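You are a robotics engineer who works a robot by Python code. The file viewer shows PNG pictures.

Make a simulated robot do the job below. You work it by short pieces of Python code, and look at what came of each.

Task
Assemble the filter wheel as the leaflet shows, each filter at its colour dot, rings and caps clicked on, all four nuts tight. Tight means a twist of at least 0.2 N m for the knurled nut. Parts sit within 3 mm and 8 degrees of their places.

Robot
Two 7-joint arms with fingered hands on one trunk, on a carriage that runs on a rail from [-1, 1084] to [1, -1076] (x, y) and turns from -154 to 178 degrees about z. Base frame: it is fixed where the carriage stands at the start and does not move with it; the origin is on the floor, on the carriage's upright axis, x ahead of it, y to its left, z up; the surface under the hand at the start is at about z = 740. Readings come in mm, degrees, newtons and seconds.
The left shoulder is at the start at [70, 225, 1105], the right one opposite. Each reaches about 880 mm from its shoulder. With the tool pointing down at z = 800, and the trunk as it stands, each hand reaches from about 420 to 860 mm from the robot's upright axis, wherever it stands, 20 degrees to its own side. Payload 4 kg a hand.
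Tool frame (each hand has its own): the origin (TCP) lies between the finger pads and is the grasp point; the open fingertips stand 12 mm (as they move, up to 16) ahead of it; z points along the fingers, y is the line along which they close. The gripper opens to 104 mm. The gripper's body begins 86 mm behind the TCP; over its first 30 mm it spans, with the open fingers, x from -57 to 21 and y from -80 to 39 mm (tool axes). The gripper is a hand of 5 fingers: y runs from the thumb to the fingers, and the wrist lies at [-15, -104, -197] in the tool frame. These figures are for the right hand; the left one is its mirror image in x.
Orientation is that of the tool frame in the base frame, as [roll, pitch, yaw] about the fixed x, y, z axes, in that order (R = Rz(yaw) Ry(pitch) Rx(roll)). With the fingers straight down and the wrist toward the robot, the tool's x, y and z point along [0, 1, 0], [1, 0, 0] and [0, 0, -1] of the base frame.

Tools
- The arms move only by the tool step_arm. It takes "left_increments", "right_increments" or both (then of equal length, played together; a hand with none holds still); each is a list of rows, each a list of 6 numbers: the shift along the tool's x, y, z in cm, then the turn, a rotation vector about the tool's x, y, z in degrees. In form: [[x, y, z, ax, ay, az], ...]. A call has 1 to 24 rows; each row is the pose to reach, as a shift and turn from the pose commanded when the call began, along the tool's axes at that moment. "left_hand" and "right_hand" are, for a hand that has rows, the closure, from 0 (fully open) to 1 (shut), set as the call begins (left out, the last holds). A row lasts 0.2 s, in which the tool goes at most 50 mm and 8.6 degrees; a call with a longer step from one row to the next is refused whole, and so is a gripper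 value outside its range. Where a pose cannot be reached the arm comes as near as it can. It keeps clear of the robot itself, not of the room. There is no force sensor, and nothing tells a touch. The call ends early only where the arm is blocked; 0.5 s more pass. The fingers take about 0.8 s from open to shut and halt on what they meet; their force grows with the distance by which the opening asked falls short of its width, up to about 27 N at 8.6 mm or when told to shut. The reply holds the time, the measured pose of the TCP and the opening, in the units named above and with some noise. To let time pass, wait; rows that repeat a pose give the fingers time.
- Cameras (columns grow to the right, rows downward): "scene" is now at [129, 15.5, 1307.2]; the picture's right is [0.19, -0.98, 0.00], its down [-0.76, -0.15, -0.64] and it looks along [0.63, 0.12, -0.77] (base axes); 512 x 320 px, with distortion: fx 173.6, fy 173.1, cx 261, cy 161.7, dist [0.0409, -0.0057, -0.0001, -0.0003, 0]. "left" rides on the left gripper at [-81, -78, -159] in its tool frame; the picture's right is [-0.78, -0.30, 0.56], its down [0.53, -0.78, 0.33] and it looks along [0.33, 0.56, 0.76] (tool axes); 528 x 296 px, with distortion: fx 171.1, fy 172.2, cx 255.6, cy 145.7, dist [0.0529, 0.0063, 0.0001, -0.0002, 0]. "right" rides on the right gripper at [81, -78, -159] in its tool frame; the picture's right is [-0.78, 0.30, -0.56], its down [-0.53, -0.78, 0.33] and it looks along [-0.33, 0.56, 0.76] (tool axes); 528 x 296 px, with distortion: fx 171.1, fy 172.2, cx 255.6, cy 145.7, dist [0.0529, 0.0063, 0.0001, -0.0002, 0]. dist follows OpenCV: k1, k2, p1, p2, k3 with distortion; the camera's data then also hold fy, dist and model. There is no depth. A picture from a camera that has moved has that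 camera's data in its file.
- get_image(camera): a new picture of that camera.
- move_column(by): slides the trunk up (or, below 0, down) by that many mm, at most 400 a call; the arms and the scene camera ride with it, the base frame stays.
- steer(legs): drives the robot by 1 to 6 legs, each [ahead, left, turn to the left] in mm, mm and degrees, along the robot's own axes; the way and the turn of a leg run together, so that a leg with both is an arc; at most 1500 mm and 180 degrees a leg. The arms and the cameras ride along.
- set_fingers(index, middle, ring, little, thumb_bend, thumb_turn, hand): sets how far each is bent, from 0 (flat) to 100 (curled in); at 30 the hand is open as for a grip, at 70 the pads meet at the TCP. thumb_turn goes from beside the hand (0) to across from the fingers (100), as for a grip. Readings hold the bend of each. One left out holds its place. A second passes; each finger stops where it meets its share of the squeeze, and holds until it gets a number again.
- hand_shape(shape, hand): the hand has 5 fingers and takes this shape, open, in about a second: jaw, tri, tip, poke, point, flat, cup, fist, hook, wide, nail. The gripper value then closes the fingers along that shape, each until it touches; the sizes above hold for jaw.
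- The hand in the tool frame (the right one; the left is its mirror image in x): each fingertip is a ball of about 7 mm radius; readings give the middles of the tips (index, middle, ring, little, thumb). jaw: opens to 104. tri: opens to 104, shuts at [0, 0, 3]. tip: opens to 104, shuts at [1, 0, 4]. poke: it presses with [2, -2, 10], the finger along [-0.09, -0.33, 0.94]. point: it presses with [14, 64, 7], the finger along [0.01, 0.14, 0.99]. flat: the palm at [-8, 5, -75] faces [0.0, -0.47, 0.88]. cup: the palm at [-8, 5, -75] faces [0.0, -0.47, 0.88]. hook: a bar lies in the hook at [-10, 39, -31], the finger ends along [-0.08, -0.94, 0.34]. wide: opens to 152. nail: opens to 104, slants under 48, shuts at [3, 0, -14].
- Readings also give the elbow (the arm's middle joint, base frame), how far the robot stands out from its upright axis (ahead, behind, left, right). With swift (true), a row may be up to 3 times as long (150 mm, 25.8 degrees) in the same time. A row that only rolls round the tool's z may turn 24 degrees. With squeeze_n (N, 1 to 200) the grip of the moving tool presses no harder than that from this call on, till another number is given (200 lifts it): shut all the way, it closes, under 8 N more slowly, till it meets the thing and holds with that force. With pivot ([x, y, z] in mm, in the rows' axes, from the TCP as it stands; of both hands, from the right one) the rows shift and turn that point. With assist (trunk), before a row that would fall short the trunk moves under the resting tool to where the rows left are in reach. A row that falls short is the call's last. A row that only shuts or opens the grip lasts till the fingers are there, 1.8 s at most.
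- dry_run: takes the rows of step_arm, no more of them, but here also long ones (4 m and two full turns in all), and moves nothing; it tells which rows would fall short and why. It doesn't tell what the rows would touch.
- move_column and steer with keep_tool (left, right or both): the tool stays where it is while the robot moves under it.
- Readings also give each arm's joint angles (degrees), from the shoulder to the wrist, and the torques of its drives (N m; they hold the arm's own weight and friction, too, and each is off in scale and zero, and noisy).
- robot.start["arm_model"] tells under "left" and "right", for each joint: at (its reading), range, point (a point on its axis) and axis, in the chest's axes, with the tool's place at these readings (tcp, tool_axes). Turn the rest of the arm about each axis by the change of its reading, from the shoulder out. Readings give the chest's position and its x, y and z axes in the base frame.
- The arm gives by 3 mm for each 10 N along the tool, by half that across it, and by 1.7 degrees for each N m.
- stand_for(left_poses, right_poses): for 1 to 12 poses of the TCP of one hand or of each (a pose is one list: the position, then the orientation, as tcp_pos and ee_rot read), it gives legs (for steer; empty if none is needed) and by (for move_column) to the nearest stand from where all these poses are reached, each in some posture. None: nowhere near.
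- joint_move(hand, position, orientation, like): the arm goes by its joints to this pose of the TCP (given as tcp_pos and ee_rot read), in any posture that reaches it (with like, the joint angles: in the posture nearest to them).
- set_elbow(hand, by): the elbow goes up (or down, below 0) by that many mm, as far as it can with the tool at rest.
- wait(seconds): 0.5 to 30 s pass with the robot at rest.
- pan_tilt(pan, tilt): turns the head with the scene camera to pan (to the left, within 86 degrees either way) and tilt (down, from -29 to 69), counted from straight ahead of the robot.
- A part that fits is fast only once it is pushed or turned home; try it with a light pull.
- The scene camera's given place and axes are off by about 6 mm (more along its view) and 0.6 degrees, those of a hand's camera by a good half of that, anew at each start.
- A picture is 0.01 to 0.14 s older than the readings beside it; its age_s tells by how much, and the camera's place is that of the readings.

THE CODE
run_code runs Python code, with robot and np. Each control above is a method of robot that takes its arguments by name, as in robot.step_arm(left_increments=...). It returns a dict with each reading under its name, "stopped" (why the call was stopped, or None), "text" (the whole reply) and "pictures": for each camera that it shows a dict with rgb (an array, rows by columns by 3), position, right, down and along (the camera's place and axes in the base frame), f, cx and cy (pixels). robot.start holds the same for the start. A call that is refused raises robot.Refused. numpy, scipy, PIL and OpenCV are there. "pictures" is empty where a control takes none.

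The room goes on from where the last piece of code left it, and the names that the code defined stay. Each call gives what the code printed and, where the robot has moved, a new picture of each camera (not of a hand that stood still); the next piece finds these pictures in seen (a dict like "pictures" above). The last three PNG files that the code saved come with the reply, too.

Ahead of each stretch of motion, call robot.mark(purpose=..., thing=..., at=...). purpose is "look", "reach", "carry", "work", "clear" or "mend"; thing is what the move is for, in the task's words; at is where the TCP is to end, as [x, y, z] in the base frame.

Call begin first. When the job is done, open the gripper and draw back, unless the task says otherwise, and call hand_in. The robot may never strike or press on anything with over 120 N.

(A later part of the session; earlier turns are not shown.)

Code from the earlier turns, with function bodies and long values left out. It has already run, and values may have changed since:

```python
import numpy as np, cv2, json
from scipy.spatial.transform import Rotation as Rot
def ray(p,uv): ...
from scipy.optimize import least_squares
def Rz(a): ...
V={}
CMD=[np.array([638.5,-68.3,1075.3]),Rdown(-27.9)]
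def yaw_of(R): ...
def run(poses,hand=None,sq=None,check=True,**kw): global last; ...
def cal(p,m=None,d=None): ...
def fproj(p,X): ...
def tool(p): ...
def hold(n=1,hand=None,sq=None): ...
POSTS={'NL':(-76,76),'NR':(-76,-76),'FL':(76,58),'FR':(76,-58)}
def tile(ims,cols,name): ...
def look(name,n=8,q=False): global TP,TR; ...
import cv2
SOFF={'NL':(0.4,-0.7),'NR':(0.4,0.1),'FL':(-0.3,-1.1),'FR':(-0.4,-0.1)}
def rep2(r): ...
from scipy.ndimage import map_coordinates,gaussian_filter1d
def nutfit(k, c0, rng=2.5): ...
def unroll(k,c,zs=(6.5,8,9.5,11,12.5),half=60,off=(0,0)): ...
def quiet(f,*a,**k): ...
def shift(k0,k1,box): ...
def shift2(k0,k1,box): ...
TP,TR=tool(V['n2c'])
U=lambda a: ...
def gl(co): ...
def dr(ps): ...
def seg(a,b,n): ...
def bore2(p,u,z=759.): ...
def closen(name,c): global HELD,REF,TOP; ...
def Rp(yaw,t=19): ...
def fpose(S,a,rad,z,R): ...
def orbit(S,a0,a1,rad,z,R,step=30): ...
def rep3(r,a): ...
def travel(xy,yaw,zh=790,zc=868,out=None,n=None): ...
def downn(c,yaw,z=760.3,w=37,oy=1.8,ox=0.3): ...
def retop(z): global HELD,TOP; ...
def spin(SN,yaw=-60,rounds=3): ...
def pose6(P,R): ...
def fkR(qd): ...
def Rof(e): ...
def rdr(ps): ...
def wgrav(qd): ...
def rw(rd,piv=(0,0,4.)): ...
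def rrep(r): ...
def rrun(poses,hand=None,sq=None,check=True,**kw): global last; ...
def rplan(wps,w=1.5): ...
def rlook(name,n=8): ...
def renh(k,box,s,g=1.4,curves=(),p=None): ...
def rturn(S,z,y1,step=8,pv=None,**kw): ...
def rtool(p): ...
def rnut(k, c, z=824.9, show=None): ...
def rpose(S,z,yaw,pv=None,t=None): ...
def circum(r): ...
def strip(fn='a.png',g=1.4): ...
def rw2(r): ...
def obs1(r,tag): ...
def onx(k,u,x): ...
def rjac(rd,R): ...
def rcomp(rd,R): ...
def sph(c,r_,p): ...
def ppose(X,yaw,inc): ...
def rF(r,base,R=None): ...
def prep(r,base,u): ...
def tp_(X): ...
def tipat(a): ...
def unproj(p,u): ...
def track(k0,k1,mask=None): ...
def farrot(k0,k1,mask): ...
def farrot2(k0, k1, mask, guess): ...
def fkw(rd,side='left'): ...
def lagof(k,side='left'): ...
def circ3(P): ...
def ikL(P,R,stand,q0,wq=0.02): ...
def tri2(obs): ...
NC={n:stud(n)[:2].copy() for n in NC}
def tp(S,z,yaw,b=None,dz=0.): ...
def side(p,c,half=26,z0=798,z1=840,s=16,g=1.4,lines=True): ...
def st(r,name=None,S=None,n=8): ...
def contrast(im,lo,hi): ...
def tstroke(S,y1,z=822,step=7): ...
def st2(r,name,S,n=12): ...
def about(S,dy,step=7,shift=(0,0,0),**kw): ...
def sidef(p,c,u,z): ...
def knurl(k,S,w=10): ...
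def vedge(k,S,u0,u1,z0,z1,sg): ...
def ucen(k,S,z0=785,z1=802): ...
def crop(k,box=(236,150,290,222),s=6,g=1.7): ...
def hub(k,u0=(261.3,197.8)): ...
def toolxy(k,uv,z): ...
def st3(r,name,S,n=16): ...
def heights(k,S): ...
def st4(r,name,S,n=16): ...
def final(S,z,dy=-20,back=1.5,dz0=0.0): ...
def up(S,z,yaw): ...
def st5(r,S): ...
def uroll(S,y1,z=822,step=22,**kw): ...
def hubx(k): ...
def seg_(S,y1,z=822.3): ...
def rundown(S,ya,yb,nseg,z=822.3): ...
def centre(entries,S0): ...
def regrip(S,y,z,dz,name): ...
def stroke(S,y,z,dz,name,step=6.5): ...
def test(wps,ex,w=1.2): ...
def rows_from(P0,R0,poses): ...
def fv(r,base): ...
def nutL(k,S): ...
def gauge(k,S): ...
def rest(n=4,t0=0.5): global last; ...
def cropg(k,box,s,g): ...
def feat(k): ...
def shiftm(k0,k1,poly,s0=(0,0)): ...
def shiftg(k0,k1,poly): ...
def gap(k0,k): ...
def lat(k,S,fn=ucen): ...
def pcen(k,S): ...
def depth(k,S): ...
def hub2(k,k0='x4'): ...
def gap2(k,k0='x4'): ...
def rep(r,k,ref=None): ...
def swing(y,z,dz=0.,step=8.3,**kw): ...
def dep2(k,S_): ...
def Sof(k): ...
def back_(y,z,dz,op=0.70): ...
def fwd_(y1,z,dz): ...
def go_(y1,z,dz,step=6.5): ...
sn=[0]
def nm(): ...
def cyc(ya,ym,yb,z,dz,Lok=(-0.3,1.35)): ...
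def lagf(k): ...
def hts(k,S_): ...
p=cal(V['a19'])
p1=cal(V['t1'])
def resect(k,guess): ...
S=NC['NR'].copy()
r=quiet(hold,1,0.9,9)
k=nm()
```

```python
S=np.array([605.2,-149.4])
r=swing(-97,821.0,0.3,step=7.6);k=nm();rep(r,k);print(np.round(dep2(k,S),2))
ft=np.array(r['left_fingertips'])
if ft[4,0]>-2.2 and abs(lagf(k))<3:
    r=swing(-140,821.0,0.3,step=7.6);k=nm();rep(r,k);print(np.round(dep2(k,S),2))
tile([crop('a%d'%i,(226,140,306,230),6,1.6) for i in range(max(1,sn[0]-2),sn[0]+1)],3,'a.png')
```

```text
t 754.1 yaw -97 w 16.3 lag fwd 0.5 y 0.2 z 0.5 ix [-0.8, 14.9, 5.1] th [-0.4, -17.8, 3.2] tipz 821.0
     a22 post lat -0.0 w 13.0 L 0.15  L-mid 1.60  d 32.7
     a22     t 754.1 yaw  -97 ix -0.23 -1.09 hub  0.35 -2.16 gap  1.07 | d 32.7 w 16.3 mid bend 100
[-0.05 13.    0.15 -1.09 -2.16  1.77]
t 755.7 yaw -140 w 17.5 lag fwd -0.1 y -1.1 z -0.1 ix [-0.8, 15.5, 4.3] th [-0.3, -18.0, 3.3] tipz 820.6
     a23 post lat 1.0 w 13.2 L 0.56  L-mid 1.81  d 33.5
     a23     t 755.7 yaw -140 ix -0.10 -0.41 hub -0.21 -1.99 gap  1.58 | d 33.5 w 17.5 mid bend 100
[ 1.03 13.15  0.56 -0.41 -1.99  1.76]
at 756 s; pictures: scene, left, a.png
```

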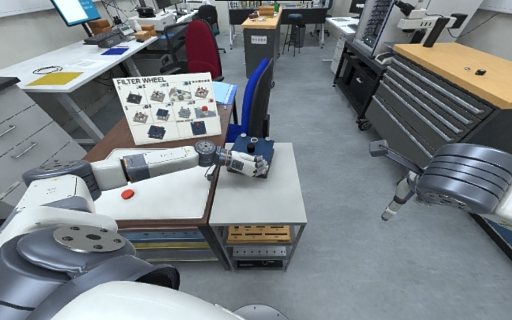

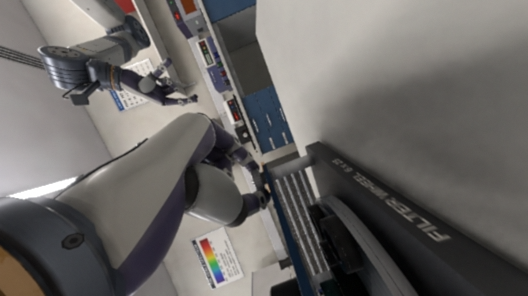

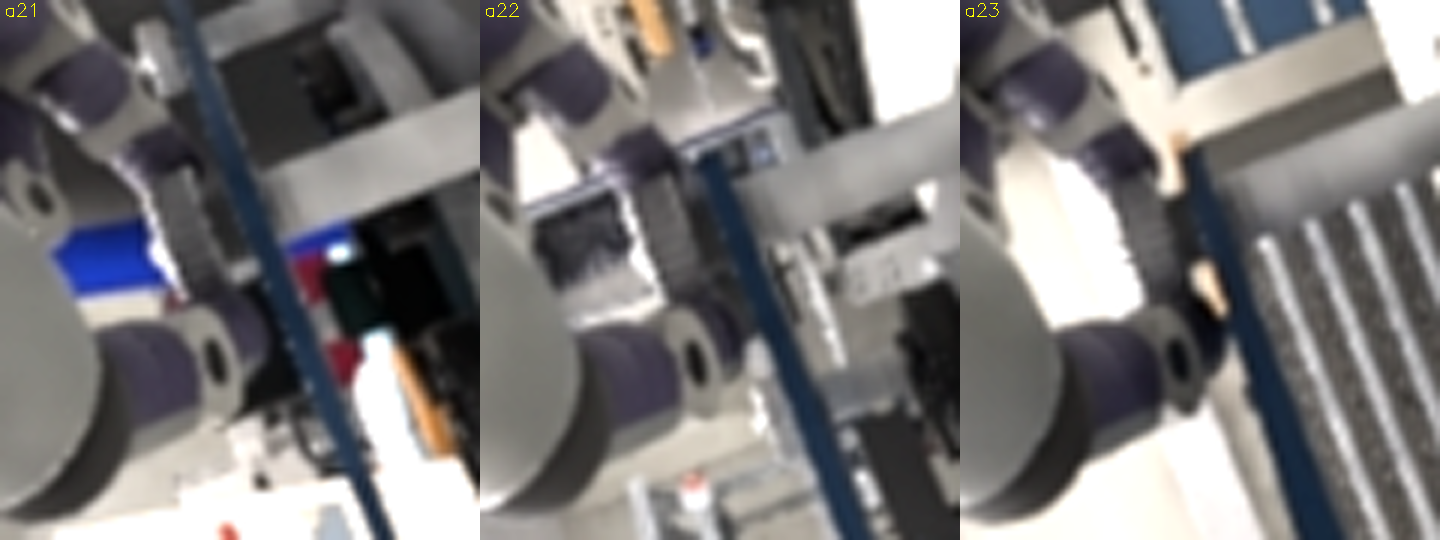

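```python
look('a23',48,q=True)
So=np.array([601.7,-151.2])
for k in ('t4','t11','t15','t10'):hts(k,So)
for k in ('a20','a21'):hts(k,S)
for k in ('t6','t12','t16'):hts(k,So)
hts('a22',S)
for k in ('t8','t9','t14','t18','t19'):hts(k,So)
hts('a23',S)
tile([side(cal(V[k]),s_,18,800,830,12,g) for k,s_,g in (('t8',So,1.8),('t14',So,1.8),('t18',So,1.8),('a23',S,1.8),('t6',So,1.8),('a22',S,1.8))],3,'a.png')
```

```text
t4   yaw -55 camz 806.5 top 826.37 hb 817.72 cb 806.59 | top-cb 19.78 hb-cb 11.14
t11  yaw -52 camz 806.2 top 825.87 hb 817.05 cb 804.15 | top-cb 21.72 hb-cb 12.90
t15  yaw -52 camz 805.2 top 825.71 hb 816.91 cb 804.53 | top-cb 21.18 hb-cb 12.37
t10  yaw -52 camz 806.2 top 826.23 hb 817.31 cb 806.67 | top-cb 19.56 hb-cb 10.64
a20  yaw -52 camz 805.1 top 824.99 hb 816.21 cb 803.78 | top-cb 21.21 hb-cb 12.43
a21  yaw -52 camz 805.2 top 825.34 hb 816.56 cb 804.09 | top-cb 21.25 hb-cb 12.46
t6   yaw -97 camz 807.1 top 826.41 hb 817.55 cb 806.94 | top-cb 19.47 hb-cb 10.61
t12  yaw -87 camz 805.7 top 826.18 hb 817.38 cb 806.88 | top-cb 19.30 hb-cb 10.51
t16  yaw -92 camz 803.8 top 825.08 hb 816.44 cb 805.96 | top-cb 19.12 hb-cb 10.48
a22  yaw -97 camz 804.3 top 825.52 hb 816.73 cb 806.47 | top-cb 19.05 hb-cb 10.27
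t8   yaw -143 camz 806.8 top 826.18 hb 817.05 cb 806.52 | top-cb 19.65 hb-cb 10.53
t9   yaw -143 camz 807.2 top 826.37 hb 817.44 cb 806.84 | top-cb 19.54 hb-cb 10.60
t14  yaw -143 camz 805.6 top 826.54 hb 817.72 cb 807.21 | top-cb 19.33 hb-cb 10.52
t18  yaw -144 camz 805.7 top 826.49 hb 817.88 cb 807.35 | top-cb 19.13 hb-cb 10.53
t19  yaw -144 camz 805.4 top 825.92 hb 816.82 cb 806.98 | top-cb 18.93 hb-cb 9.84
a23  yaw -140 camz 804.0 top 825.13 hb 816.77 cb 803.49 | top-cb 21.64 hb-cb 13.28
at 756 s; pictures: a.png
```

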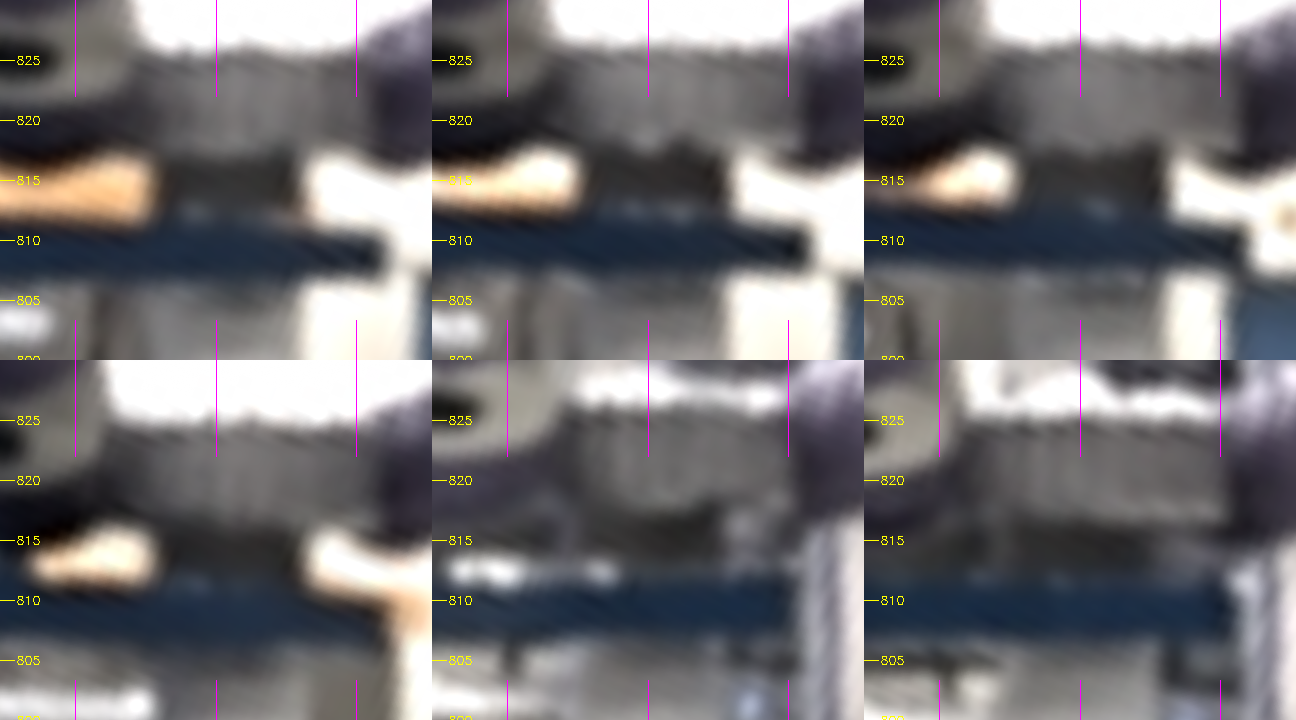

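```python
def cyc2(ya,ys,z,dz,Mok=(0.85,1.95)):
    r=back_(ya,z,dz);r=quiet(hold,1,0.9,9);k0=nm();rep(r,k0);q=dep2(k0,S);lag0=lagf(k0);print('     metric %.2f'%q[5])
    if not Mok[0]<q[5]<Mok[1]:print('not centred');return False
    return strk(ys,z,dz,lag0)
def strk(ys,z,dz,lag0):
    w1=None
    for i,y in enumerate(ys):
        r=go_(y,z,dz) if i==0 else swing(y,z,dz,step=7.4)
        k=nm();rep(r,k);ft=np.array(r['left_fingertips']);w=r['left_gripper_width'];w1=w if w1 is None else w1
        if abs(lagf(k)-lag0)>2.4 or ft[4,0]<-2.0 or abs(w-w1)>0.35:print('load');return False
    return True
n0=sn[0]+1
ok=cyc2(-54,(-74,-96,-118,-140),821.0,0.3)
tile([crop('a%d'%i,(226,140,306,230),5,1.6) for i in range(n0,sn[0]+1)],3,'a.png')
```

```text
t 760.6 yaw -54 w 22.4 lag fwd 1.3 y 0.0 z -0.1 ix [-0.7, 16.4, 3.4] th [-0.7, -17.9, 2.0] tipz 820.9
     a24 post lat -0.4 w 13.5 L 0.42  L-mid 1.17  d 34.3
     a24     t 760.6 yaw  -54 ix  0.06  1.61 hub  0.54 -2.50 gap  4.11 | d 34.3 w 22.4 mid bend 96
     metric 0.86
t 762.0 yaw -74 w 17.9 lag fwd 1.5 y -1.0 z 0.0 ix [-0.2, 15.0, 3.5] th [0.1, -17.2, 2.7] tipz 821.5
     a25 post lat -1.7 w 13.3 L 0.18  L-mid 1.28  d 32.2
     a25     t 762.0 yaw  -74 ix  0.02  0.68 hub  0.54 -0.35 gap  1.03 | d 32.2 w 17.9 mid bend 100
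t 763.0 yaw -96 w 18.0 lag fwd -0.2 y -1.2 z -0.0 ix [-0.2, 15.0, 3.5] th [0.1, -17.2, 2.7] tipz 821.4
     a26 post lat -1.1 w 13.5 L 0.41  L-mid 1.51  d 32.2
     a26     t 763.0 yaw  -96 ix  0.97  0.50 hub  0.55 -0.21 gap  0.71 | d 32.2 w 18.0 mid bend 100
t 764.1 yaw -118 w 18.0 lag fwd 0.3 y -0.4 z -1.0 ix [-0.2, 15.0, 3.5] th [-0.5, -17.3, 2.5] tipz 820.2
     a27 post lat 0.3 w 13.0 L 0.99  L-mid 2.14  d 32.3
     a27     t 764.1 yaw -118 ix  0.11  0.53 hub  0.55 -0.20 gap  0.73 | d 32.3 w 18.0 mid bend 100
t 765.1 yaw -140 w 18.0 lag fwd -0.7 y -1.4 z -0.2 ix [-0.2, 15.0, 3.5] th [-0.5, -17.3, 2.5] tipz 821.0
     a28 post lat -0.0 w 13.4 L 0.65  L-mid 1.80  d 32.3
     a28     t 765.1 yaw -140 ix  0.35  0.56 hub  0.41 -0.19 gap  0.75 | d 32.3 w 18.0 mid bend 100
at 765 s; pictures: scene, a.png
```

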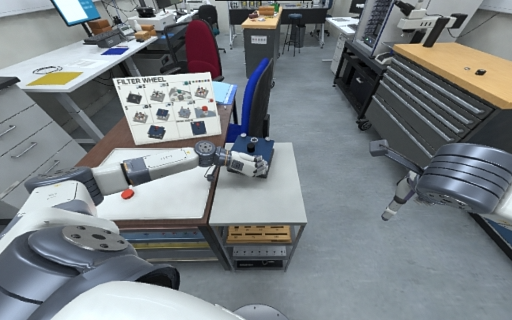

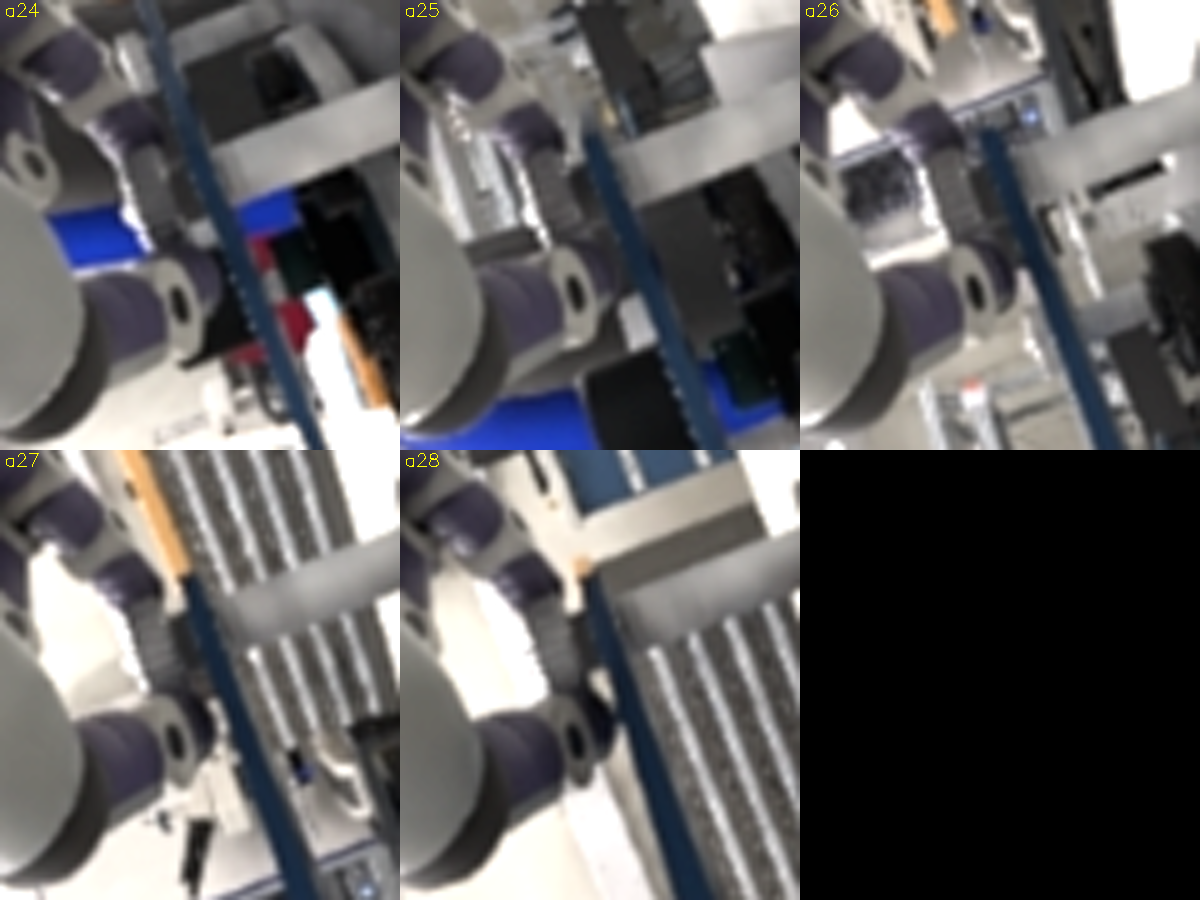

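```python
n0=sn[0]+1
ok=cyc2(-54,(-80,-110,-140),820.9,-0.2)
tile([crop('a%d'%i,(226,140,306,230),5,1.6) for i in range(n0,sn[0]+1)],4,'a.png')
```

```text
t 770.0 yaw -54 w 24.1 lag fwd 1.2 y 0.8 z -0.2 ix [0.5, 15.8, 3.8] th [-0.6, -17.6, 1.4] tipz 821.1
     a29 post lat -0.7 w 13.5 L 0.74  L-mid 1.64  d 33.4
     a29     t 770.0 yaw  -54 ix -0.54  2.32 hub  0.52 -2.92 gap  5.24 | d 33.4 w 24.1 mid bend 96
     metric 1.04
t 771.6 yaw -80 w 18.7 lag fwd 0.5 y -0.4 z -0.3 ix [0.5, 15.8, 3.8] th [-0.5, -16.9, 1.9] tipz 821.0
     a30 post lat -0.1 w 13.3 L 1.08  L-mid 1.63  d 32.7
     a30     t 771.6 yaw  -80 ix -0.37  1.30 hub  0.26 -0.11 gap  1.41 | d 32.7 w 18.7 mid bend 100
t 773.1 yaw -110 w 18.3 lag fwd -2.6 y -1.3 z -0.3 ix [-0.3, 15.2, 2.7] th [-1.7, -15.7, 1.3] tipz 820.4
     a31 post lat -1.2 w 13.2 L -0.46  L-mid -0.21  d 30.9
     a31     t 773.1 yaw -110 ix -0.30 -0.10 hub -0.54  0.20 gap -0.30 | d 30.9 w 18.3 mid bend 100
load
at 773 s; pictures: scene, left, a.png
```

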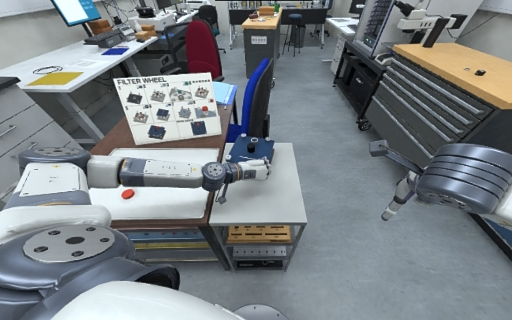

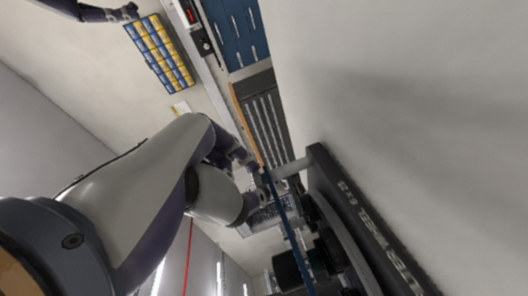

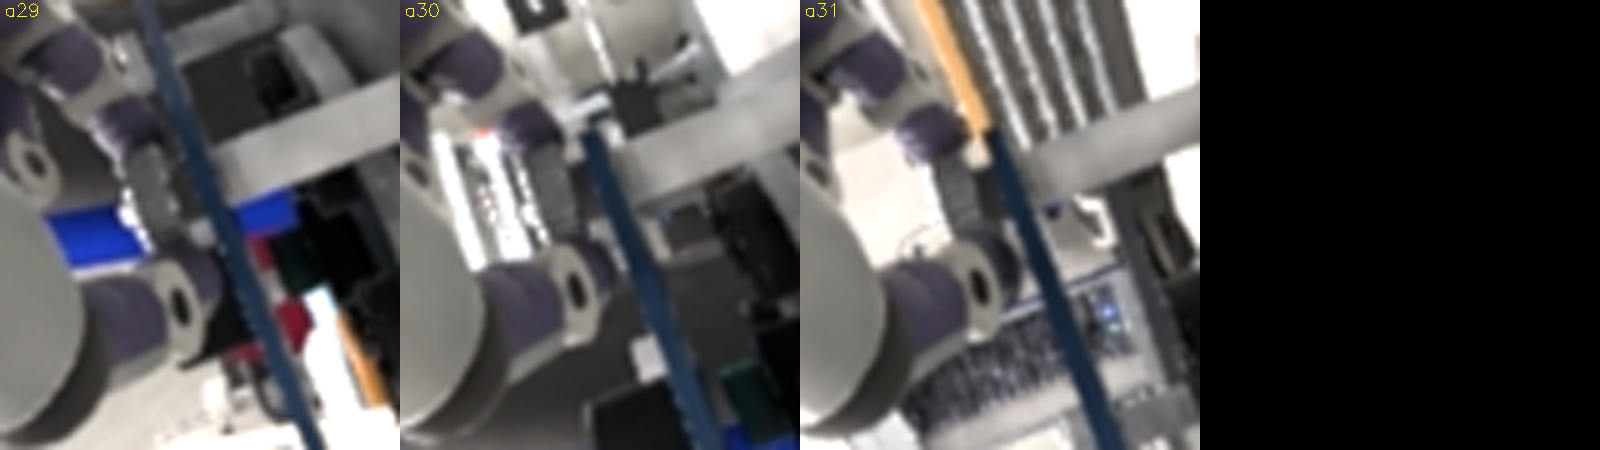

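```python
n0=sn[0]+1
r=back_(-96,821.6,-1.8);r=quiet(hold,1,0.9,9);k0=nm();rep(r,k0);q=dep2(k0,S);lag0=lagf(k0);print('     metric %.2f'%q[5])
if 1.4<q[5]<2.3:
    r=go_(-112,821.6,-1.8,step=5);k=nm();rep(r,k);print('     metric %.2f'%dep2(k,S)[5])
tile([crop('a%d'%i,(226,140,306,230),5,1.6) for i in range(n0,sn[0]+1)],4,'a.png')
```

```text
t 776.3 yaw -96 w 17.9 lag fwd 1.5 y -0.5 z -0.2 ix [0.3, 15.8, 4.8] th [-0.1, -19.0, 2.3] tipz 821.0
     a32 post lat -1.4 w 13.6 L 1.12  L-mid 2.72  d 34.8
     a32     t 776.3 yaw  -96 ix -0.40 -1.25 hub  0.68 -2.75 gap  1.50 | d 34.8 w 17.9 mid bend 98
     metric 3.12
at 776 s; pictures: scene, left, a.png
```

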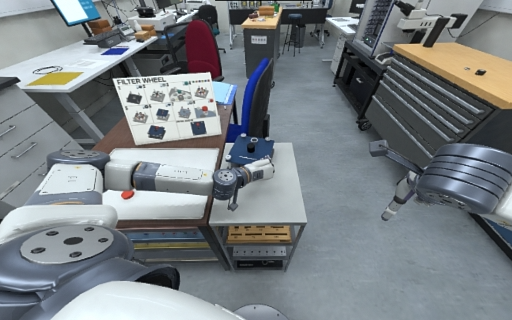

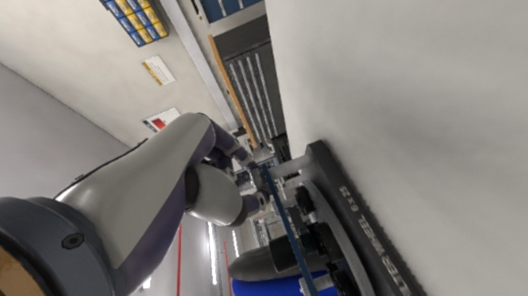

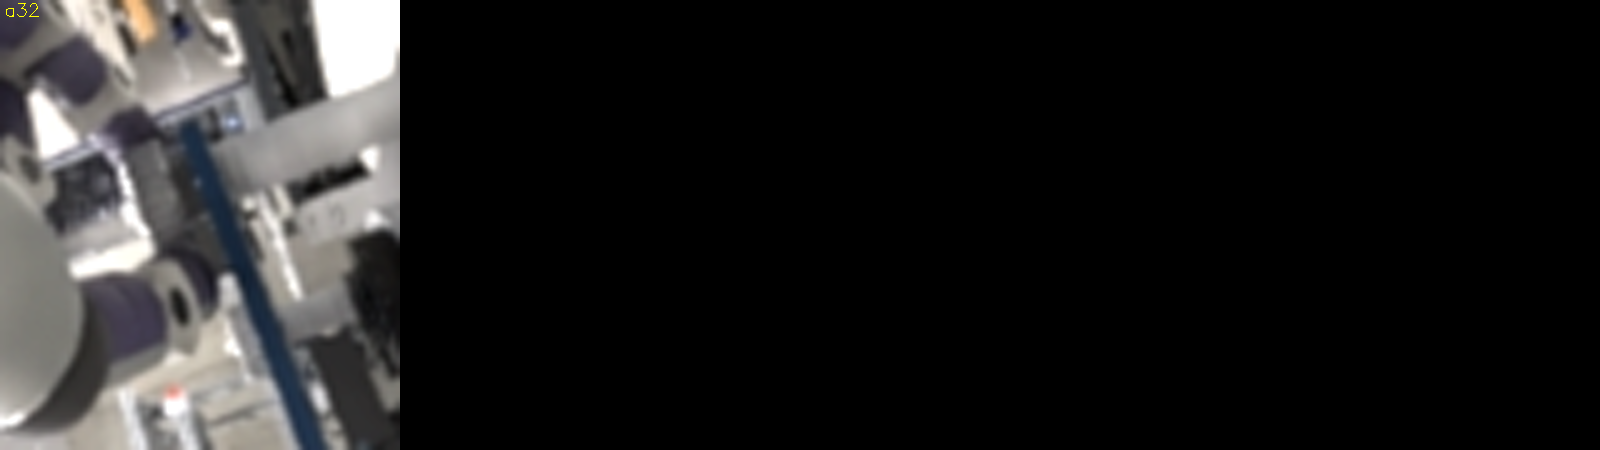

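```python
r=go_(-112,821.6,-1.6,step=5);k=nm();rep(r,k);print('     metric %.2f'%dep2(k,S)[5])
tile([crop('a%d'%i,(226,140,306,230),5,1.6) for i in range(n0-1,sn[0]+1)],4,'a.png')
```

```text
t 777.7 yaw -112 w 14.7 lag fwd 4.3 y -1.7 z 0.5 ix [-0.9, 14.2, 4.0] th [-0.1, -16.8, 2.2] tipz 821.4
     a33 post lat -3.1 w 14.0 L 2.26  L-mid 3.56  d 31.0
     a33     t 777.7 yaw -112 ix -1.02 -1.69 hub  0.44  0.38 gap -2.07 | d 31.0 w 14.7 mid bend 100
     metric 2.92
at 778 s; pictures: scene, left, a.png
```

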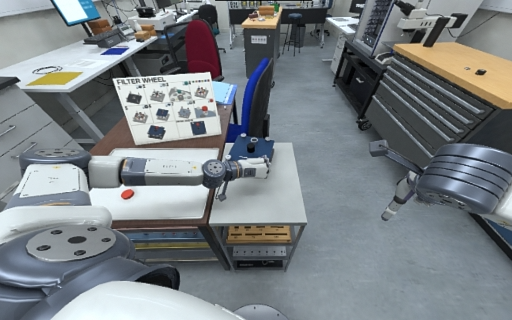

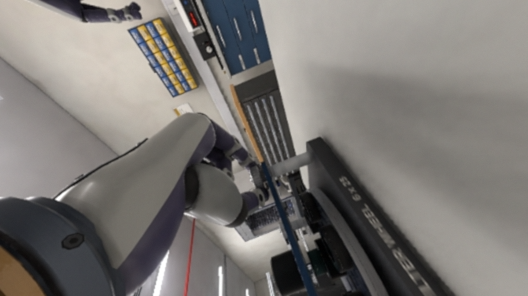

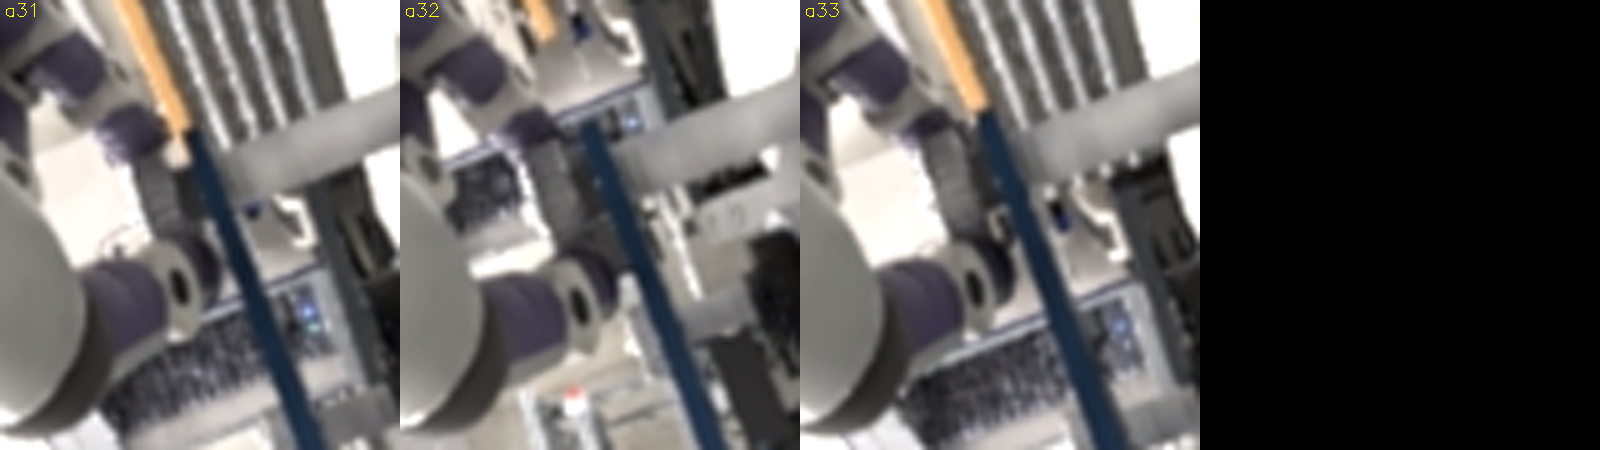

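```python
r=quiet(run,[tp(S,821.3,y,dz=d) for y,d in ((-116,-0.6),(-121,-0.3),(-126,-0.3),(-131,-0.3))],check=False);k=nm();rep(r,k);print('     metric %.2f'%dep2(k,S)[5])
tile([crop('a%d'%i,(226,140,306,230),5,1.6) for i in range(n0+1,sn[0]+1)],4,'a.png')
for k in ('t4','t8','t14','t18','u2','u3','u5','u6','x2','x3','x4','x5','x6','x7'):print(gap2(k))
```

```text
t 779.0 yaw -131 w 12.5 lag fwd 5.9 y -2.0 z -0.8 ix [-0.5, 10.4, 4.1] th [0.7, -13.7, 1.3] tipz 821.1
     a34 post lat 1.0 w 14.0 L 6.27  L-mid 7.92  d 24.1
     a34     t 779.0 yaw -131 ix -0.60 -2.21 hub  1.55  2.09 gap -4.30 | d 24.1 w 12.5 mid bend 100
     metric 6.32
t4      t 544.7 yaw  -55 ix -0.22  0.85 hub  0.27  0.25 gap  0.60 | d 29.8 w 16.7 mid bend 97
t8      t 549.5 yaw -143 ix -0.12 -0.38 hub -0.11 -0.36 gap -0.01 | d 32.4 w 16.1 mid bend 100
t14     t 560.5 yaw -143 ix -0.17 -0.14 hub  0.19  0.01 gap -0.15 | d 31.2 w 16.2 mid bend 100
t18     t 570.2 yaw -144 ix -0.30 -0.78 hub -0.30 -0.05 gap -0.73 | d 31.6 w 14.9 mid bend 100
u2      t 576.7 yaw  -72 ix  0.05 -1.12 hub  0.37 -2.68 gap  1.55 | d 32.5 w 18.8 mid bend 95
u3      t 577.9 yaw  -96 ix  0.69 -1.63 hub  0.06  0.19 gap -1.82 | d 30.6 w 15.6 mid bend 100
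u5      t 580.4 yaw  -96 ix -0.21 -0.71 hub  0.22 -0.27 gap -0.43 | d 32.5 w 15.8 mid bend 97
u6      t 581.6 yaw -116 ix -0.48 -0.11 hub -0.59  0.99 gap -1.10 | d 31.4 w 15.1 mid bend 100
x2      t 612.7 yaw -121 ix  0.53  0.18 hub  0.22 -0.18 gap  0.35 | d 32.1 w 16.8 mid bend 96
x3      t 614.0 yaw -147 ix  0.50  0.57 hub -0.20  1.06 gap -0.50 | d 31.9 w 16.6 mid bend 100
x4      t 618.1 yaw -120 ix  0.00  0.00 hub  0.00  0.00 gap  0.00 | d 33.2 w 15.8 mid bend 97
x5      t 619.5 yaw -144 ix  0.34  0.27 hub -0.04  0.99 gap -0.72 | d 31.1 w 16.2 mid bend 100
x6      t 623.3 yaw -120 ix -0.38 -0.53 hub  0.63  0.21 gap -0.74 | d 30.7 w 15.6 mid bend 97
x7      t 624.3 yaw -142 ix  0.16 -0.15 hub -0.08  1.60 gap -1.75 | d 31.6 w 15.1 mid bend 100
at 779 s; pictures: scene, left, a.png
```

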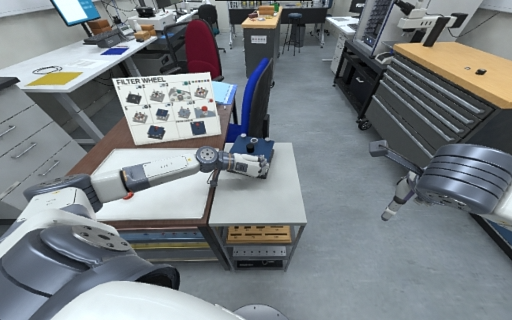

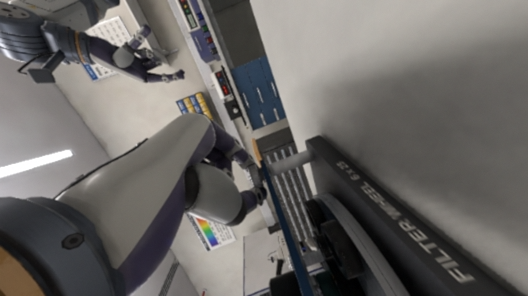

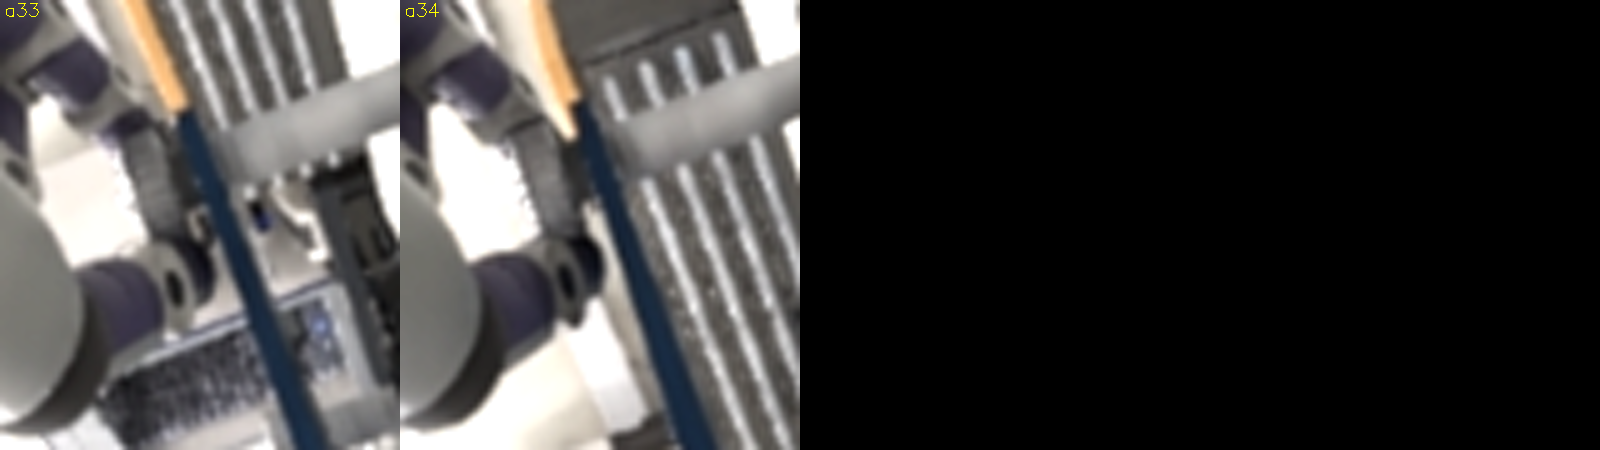

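```python
robot.mark(purpose='clear',thing='near-right knurled nut',at=[float(v) for v in CMD[0]])
r=quiet(run,[tp(S,821.3,-131,dz=-1.0)],0.66,200,check=False);k=nm();rep(r,k)
tile([crop('a%d'%i,(226,140,306,230),5,1.6) for i in range(sn[0]-1,sn[0]+1)],4,'a.png')
```

```text
t 780.6 yaw -131 w 38.7 lag fwd 1.3 y -1.2 z 0.1 ix [0.2, 25.2, 4.1] th [0.5, -25.5, 1.7] tipz 821.8
     a35 post lat -0.1 w 13.7 L 3.36  L-mid 3.51  d 50.7
at 781 s; pictures: scene, left, a.png
```

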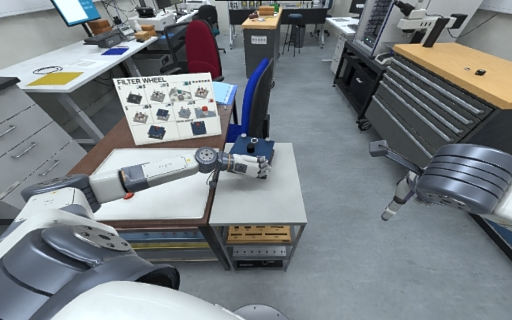

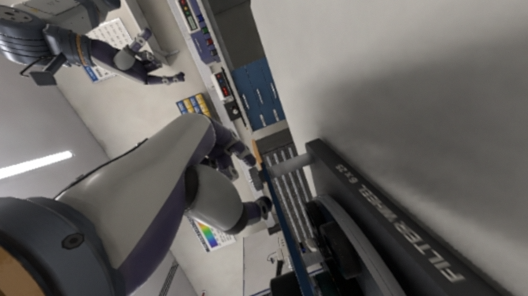

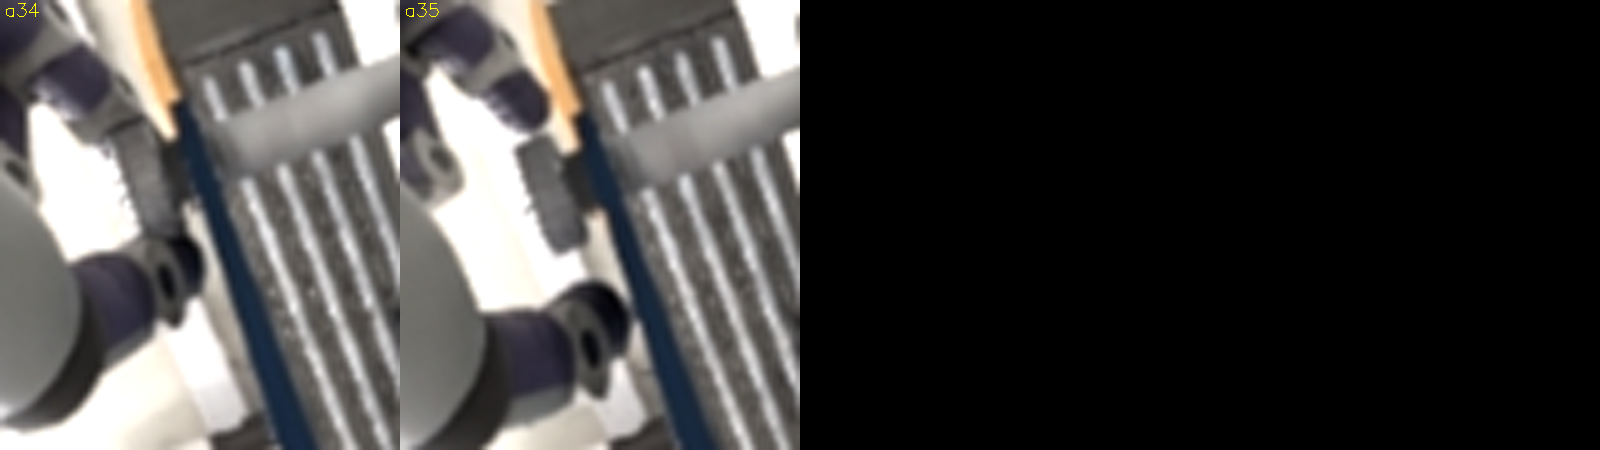

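```python
print(V['a14']['read'].keys())
for k in ('zb1','zb7','zb9','a2','a5','a8','a11','a14','a17','a15','a6','a25','a26','a27','a28','a30','a31','a33','a34','a35'):
    p=V[k];c=p['cmd'];T,R_=tool(p);rd=p['read'];Rr=Rot.from_euler('xyz',rd['left_ee_rot'],degrees=True).as_matrix()
    print('%-4s'%k,'yaw %.0f'%yaw_of(c[1]),'cam rot',np.degrees(Rot.from_matrix(R_@c[1].T).as_rotvec()).round(2),'read rot',np.degrees(Rot.from_matrix(Rr@c[1].T).as_rotvec()).round(2),'lag',(c[1].T@((T+rd['left_tcp_pos'])/2-c[0])).round(1))
tile([cv2.resize(V[k]['rgb'].astype(np.uint8),None,fx=1.5,fy=1.5) for k in ('a11','a14')],2,'a.png')
```

```text
dict_keys(['stopped', 'text', 'time_s', 'left_tcp_pos', 'left_ee_rot', 'left_gripper_width', 'left_shape', 'left_bend', 'left_fingertips', 'left_joint angles', 'left_joint torques', 'left_elbow', 'right_tcp_pos', 'right_ee_rot', 'right_gripper_width', 'right_shape', 'right_bend', 'right_fingertips', 'right_joint angles', 'right_joint torques', 'right_elbow', "left joints allow a turn about the tool's z of", 'trunk travel left (down, up)', 'robot x, y, heading', 'stands out', 'chest position', 'chest axes', 'head pan, tilt'])
zb1  yaw -30 cam rot [ 0.01 -0.19  0.13] read rot [-0.08 -0.14  0.13] lag [ 1.6 -0.2  5.1]
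zb7  yaw -30 cam rot [-0.06  0.27 -0.22] read rot [-0.07  0.28 -0.34] lag [-1.8 -0.  -1.8]
zb9  yaw -30 cam rot [ 0.21  0.25 -0.33] read rot [ 0.27  0.26 -0.28] lag [ 0.7 -0.6  1.7]
a2   yaw -30 cam rot [-0.16 -0.1  -0.1 ] read rot [-0.25 -0.04 -0.07] lag [-0.4  0.   1. ]
a5   yaw -30 cam rot [-0.23  0.01 -0.3 ] read rot [-0.32  0.04 -0.17] lag [-1.2 -0.9 -1.4]
a8   yaw -30 cam rot [-0.12  0.17 -0.08] read rot [-0.22  0.22 -0.22] lag [ 0.8 -1.3  1.5]
a11  yaw -30 cam rot [-0.01 -0.15  0.04] read rot [-0.08 -0.14  0.03] lag [0.4 0.2 0.6]
a14  yaw -30 cam rot [-0.01  0.08  0.27] read rot [-0.11  0.01  0.31] lag [ 0.7 -1.   0.9]
a17  yaw -32 cam rot [-0.24  0.23 -0.58] read rot [-0.53  0.29 -0.69] lag [-2.9  0.9 -7.8]
a15  yaw -42 cam rot [ 0.04  0.1  -0.18] read rot [ 0.1  -0.04 -0.11] lag [-0.2 -0.1 -1.8]
a6   yaw -44 cam rot [-0.14 -0.02  0.01] read rot [-0.19 -0.05  0.03] lag [-0.8 -0.3 -1.2]
a25  yaw -74 cam rot [ 0.26 -0.1   0.08] read rot [ 0.2  -0.15 -0.03] lag [ 0.6 -1.   1.4]
a26  yaw -96 cam rot [-0.18  0.17 -0.24] read rot [-0.17  0.22 -0.16] lag [-0.1 -1.2 -0.2]
a27  yaw -118 cam rot [-0.11 -0.08 -0.14] read rot [-0.1   0.05  0.02] lag [-0.8 -0.4  0.7]
a28  yaw -140 cam rot [-0.15  0.1  -0.14] read rot [-0.07  0.24 -0.06] lag [-0.5 -1.4 -0.6]
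a30  yaw -80 cam rot [-0.07 -0.14 -0.18] read rot [-0.09 -0.12 -0.08] lag [-0.1 -0.4  0.6]
a31  yaw -110 cam rot [ 0.43  0.04 -0.02] read rot [ 0.25 -0.09  0.05] lag [-1.2 -1.3 -2.3]
a33  yaw -112 cam rot [-0.04 -0.13  0.39] read rot [-0.14 -0.16  0.31] lag [ 2.1 -1.7  3.8]
a34  yaw -131 cam rot [-0.19  0.11  0.07] read rot [-0.13  0.25  0.15] lag [ 1.5 -2.   5.8]
a35  yaw -131 cam rot [ 0.07  0.16 -0.02] read rot [-0.01  0.27 -0.16] lag [ 0.6 -1.2  1.1]
at 781 s; pictures: a.png
```

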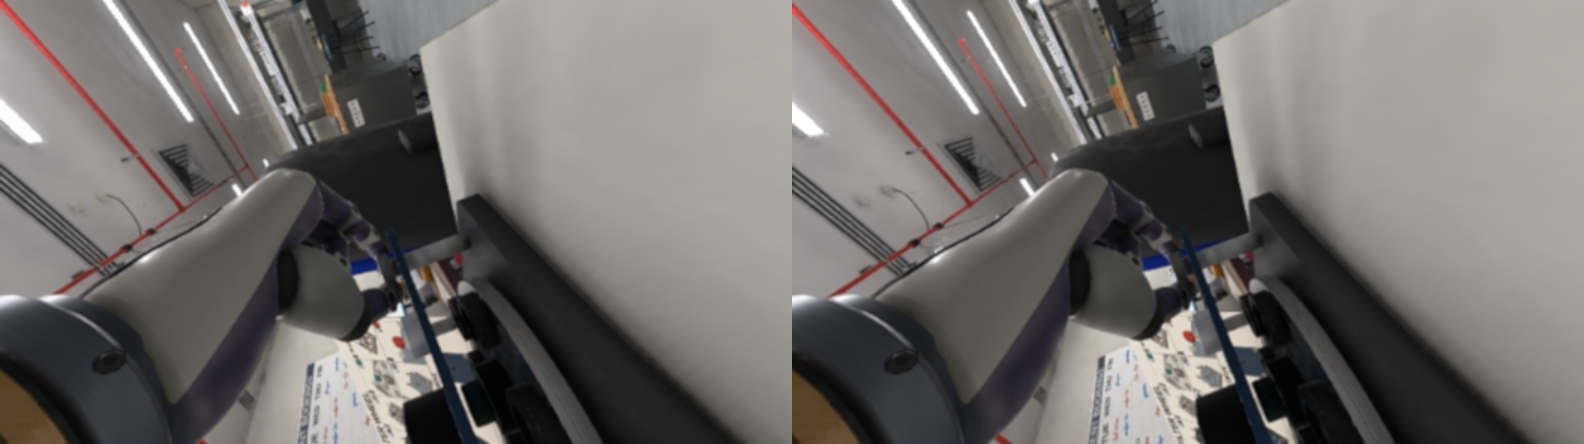

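```python
from scipy.ndimage import gaussian_filter
def farrot(k0,k1,mask,dist=2500.):
    # true rotation of the camera in k1 against k0 (k0 as commanded), from far background
    p0=dict(cal(V[k0]));p1=dict(cal(V[k1]))
    def ascmd(p,k):
        T,R_=tool(V[k]);D=V[k]['cmd'][1]@R_.T;q=dict(p);q['position']=T+D@(p['position']-T)
        for a in ('right','down','along'):q[a]=D@p[a]
        return q
    p0=ascmd(p0,k0);p1=ascmd(p1,k1)
    a=gaussian_filter(np.sqrt(V[k0]['rgb'].astype(float).mean(2)),0.8);b=gaussian_filter(np.sqrt(V[k1]['rgb'].astype(float).mean(2)),0.8)
    gy,gx=np.gradient(a);m=mask&(np.hypot(gx,gy)>0.06);yy,xx=np.nonzero(m);X=p0['position']+ray(p0,np.c_[xx,yy])*dist;A0=a[yy,xx]
    def res(x):
        D=Rot.from_rotvec(np.radians(x[:3])).as_matrix();q=dict(p1)
        for n in ('right','down','along'):q[n]=D@p1[n]
        uv=fproj(q,X);ok=(uv[:,0]>1)&(uv[:,0]<526)&(uv[:,1]>1)&(uv[:,1]<294)
        return (map_coordinates(b,[uv[:,1],uv[:,0]],order=1,mode='nearest')*x[3]+x[4]-A0)*ok
    s=least_squares(res,[0,0,0,1,0],loss='cauchy',f_scale=0.1,diff_step=None,x_scale=[0.1,0.1,0.1,0.05,0.3]);return s.x[:3],np.median(np.abs(s.fun)),len(A0)
mk=np.zeros((296,528),np.uint8);cv2.fillPoly(mk,[np.array([(4,4),(262,4),(262,70),(175,100),(120,135),(50,185),(4,185)],np.int32)],1);FARM=mk>0
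for k in ('zb1','zb4','zb7','zb9','a2','a5','a8','a11','a14','a17','a18'):
    c=V[k]['cmd'];T,_=tool(V[k]);d,e,n=farrot('a11',k,FARM)
    print('%-4s yaw %.0f'%(k,yaw_of(c[1])),d.round(3),'%.3f'%e,n,'lag',(c[1].T@((T+V[k]['read']['left_tcp_pos'])/2-c[0])).round(1),'L %.2f'%dep2(k,np.array([756.6,-167.6]))[2])
```

```text
zb1  yaw -30 [ 0.07 -0.01  1.3 ] 0.127 18869 lag [ 1.6 -0.2  5.1] L 3.34
zb4  yaw -28 [ 0.08  0.09 -0.04] 0.159 18869 lag [ 1.2 -0.2  1.2] L 0.88
zb7  yaw -30 [ 0.13  0.1  -0.34] 0.314 18869 lag [-1.8 -0.  -1.8] L -1.09
zb9  yaw -30 [ 0.25  0.29 -0.48] 0.080 18869 lag [ 0.7 -0.6  1.7] L 1.27
a2   yaw -30 [-0.2  -0.09 -0.32] 0.083 18869 lag [-0.4  0.   1. ] L 0.66
a5   yaw -30 [-0.16  0.17  0.34] 0.072 18869 lag [-1.2 -0.9 -1.4] L 0.27
a8   yaw -30 [-0.05  0.31  0.97] 0.096 18869 lag [ 0.8 -1.3  1.5] L 1.60
a11  yaw -30 [0. 0. 0.] 0.000 18869 lag [0.4 0.2 0.6] L 0.88
a14  yaw -30 [0.02 0.11 1.35] 0.077 18869 lag [ 0.7 -1.   0.9] L 2.21
a17  yaw -32 [-0.12  0.31 -0.51] 0.106 18869 lag [-2.9  0.9 -7.8] L -4.32
a18  yaw -32 [-0.03  0.31 -0.17] 0.094 18869 lag [-1.6 -0.2 -0.3] L -0.65
at 781 s; pictures: none, as the robot has not moved
```

```python
for k in ('zb1','zb4','zb7','zb9','a2','a5','a8','a11','a14','a17','a18','zb5','zb5b','a9','a9b','a35'):
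    p=V[k];print(k,p.get('age_s'),p['read']['time_s'],p['r'].get('time_s'),[x for x in p if x not in ('rgb','r','read','cmd')] if k=='a35' else '')
for k in ('zb5','zb5b','zc1','a3','a9','a9b','a12'):
    d,e,n=farrot('zb5',k,FARM);print(k,d.round(3),'%.3f'%e)
for k in ('za4','za5','zb2','zb3','zb6','zb8','a1','a4','a7','a10','a13','a16'):
    d,e,n=farrot('zb3',k,FARM);print(k,d.round(3),'%.3f'%e,V[k].get('age_s'))
```

```text
zb1 0.131 693.5 None 
zb4 0.111 698.7 None 
zb7 0.106 704.7 None 
zb9 0.106 709.2 None 
a2 0.135 715.2 None 
a5 0.13 720.9 None 
a8 0.129 727.7 None 
a11 0.117 733.6 None 
a14 0.128 739.8 None 
a17 0.123 745.8 None 
a18 0.134 747.3 None 
zb5 0.124 700.0 None 
zb5b 0.124 700.0 None 
a9 0.119 728.7 None 
a9b 0.119 728.7 None 
a35 0.115 780.6 None ['position', 'right', 'down', 'along', 'f', 'cx', 'cy', 'fy', 'dist', 'model', 'age_s']
zb5 [0. 0. 0.] 0.000
zb5b [-0.  0.  0.] 0.005
zc1 [ 0.01 -0.04 -0.18] 0.154
a3 [-0.13  0.11  1.18] 0.183
a9 [0.16 0.08 1.09] 0.189
a9b [0.17 0.08 1.09] 0.186
a12 [0.1  0.1  0.07] 0.145
za4 [0.05 0.1  0.12] 0.095 0.123
za5 [0.01 0.05 0.02] 0.129 0.102
zb2 [0.04 0.05 0.01] 0.077 0.121
zb3 [0. 0. 0.] 0.000 0.134
zb6 [0.06 0.28 0.22] 0.076 0.132
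zb8 [ 0.02 -0.2  -0.08] 0.109 0.129
a1 [0.09 0.15 0.01] 0.059 0.124
a4 [ 0.03  0.16 -0.01] 0.061 0.119
a7 [-0.    0.18  0.14] 0.105 0.102
a10 [ 0.09 -0.2  -0.03] 0.168 0.106
a13 [0.12 0.07 0.01] 0.099 0.133
a16 [ 0.02  0.12 -0.04] 0.112 0.112
at 781 s; pictures: none, as the robot has not moved
```

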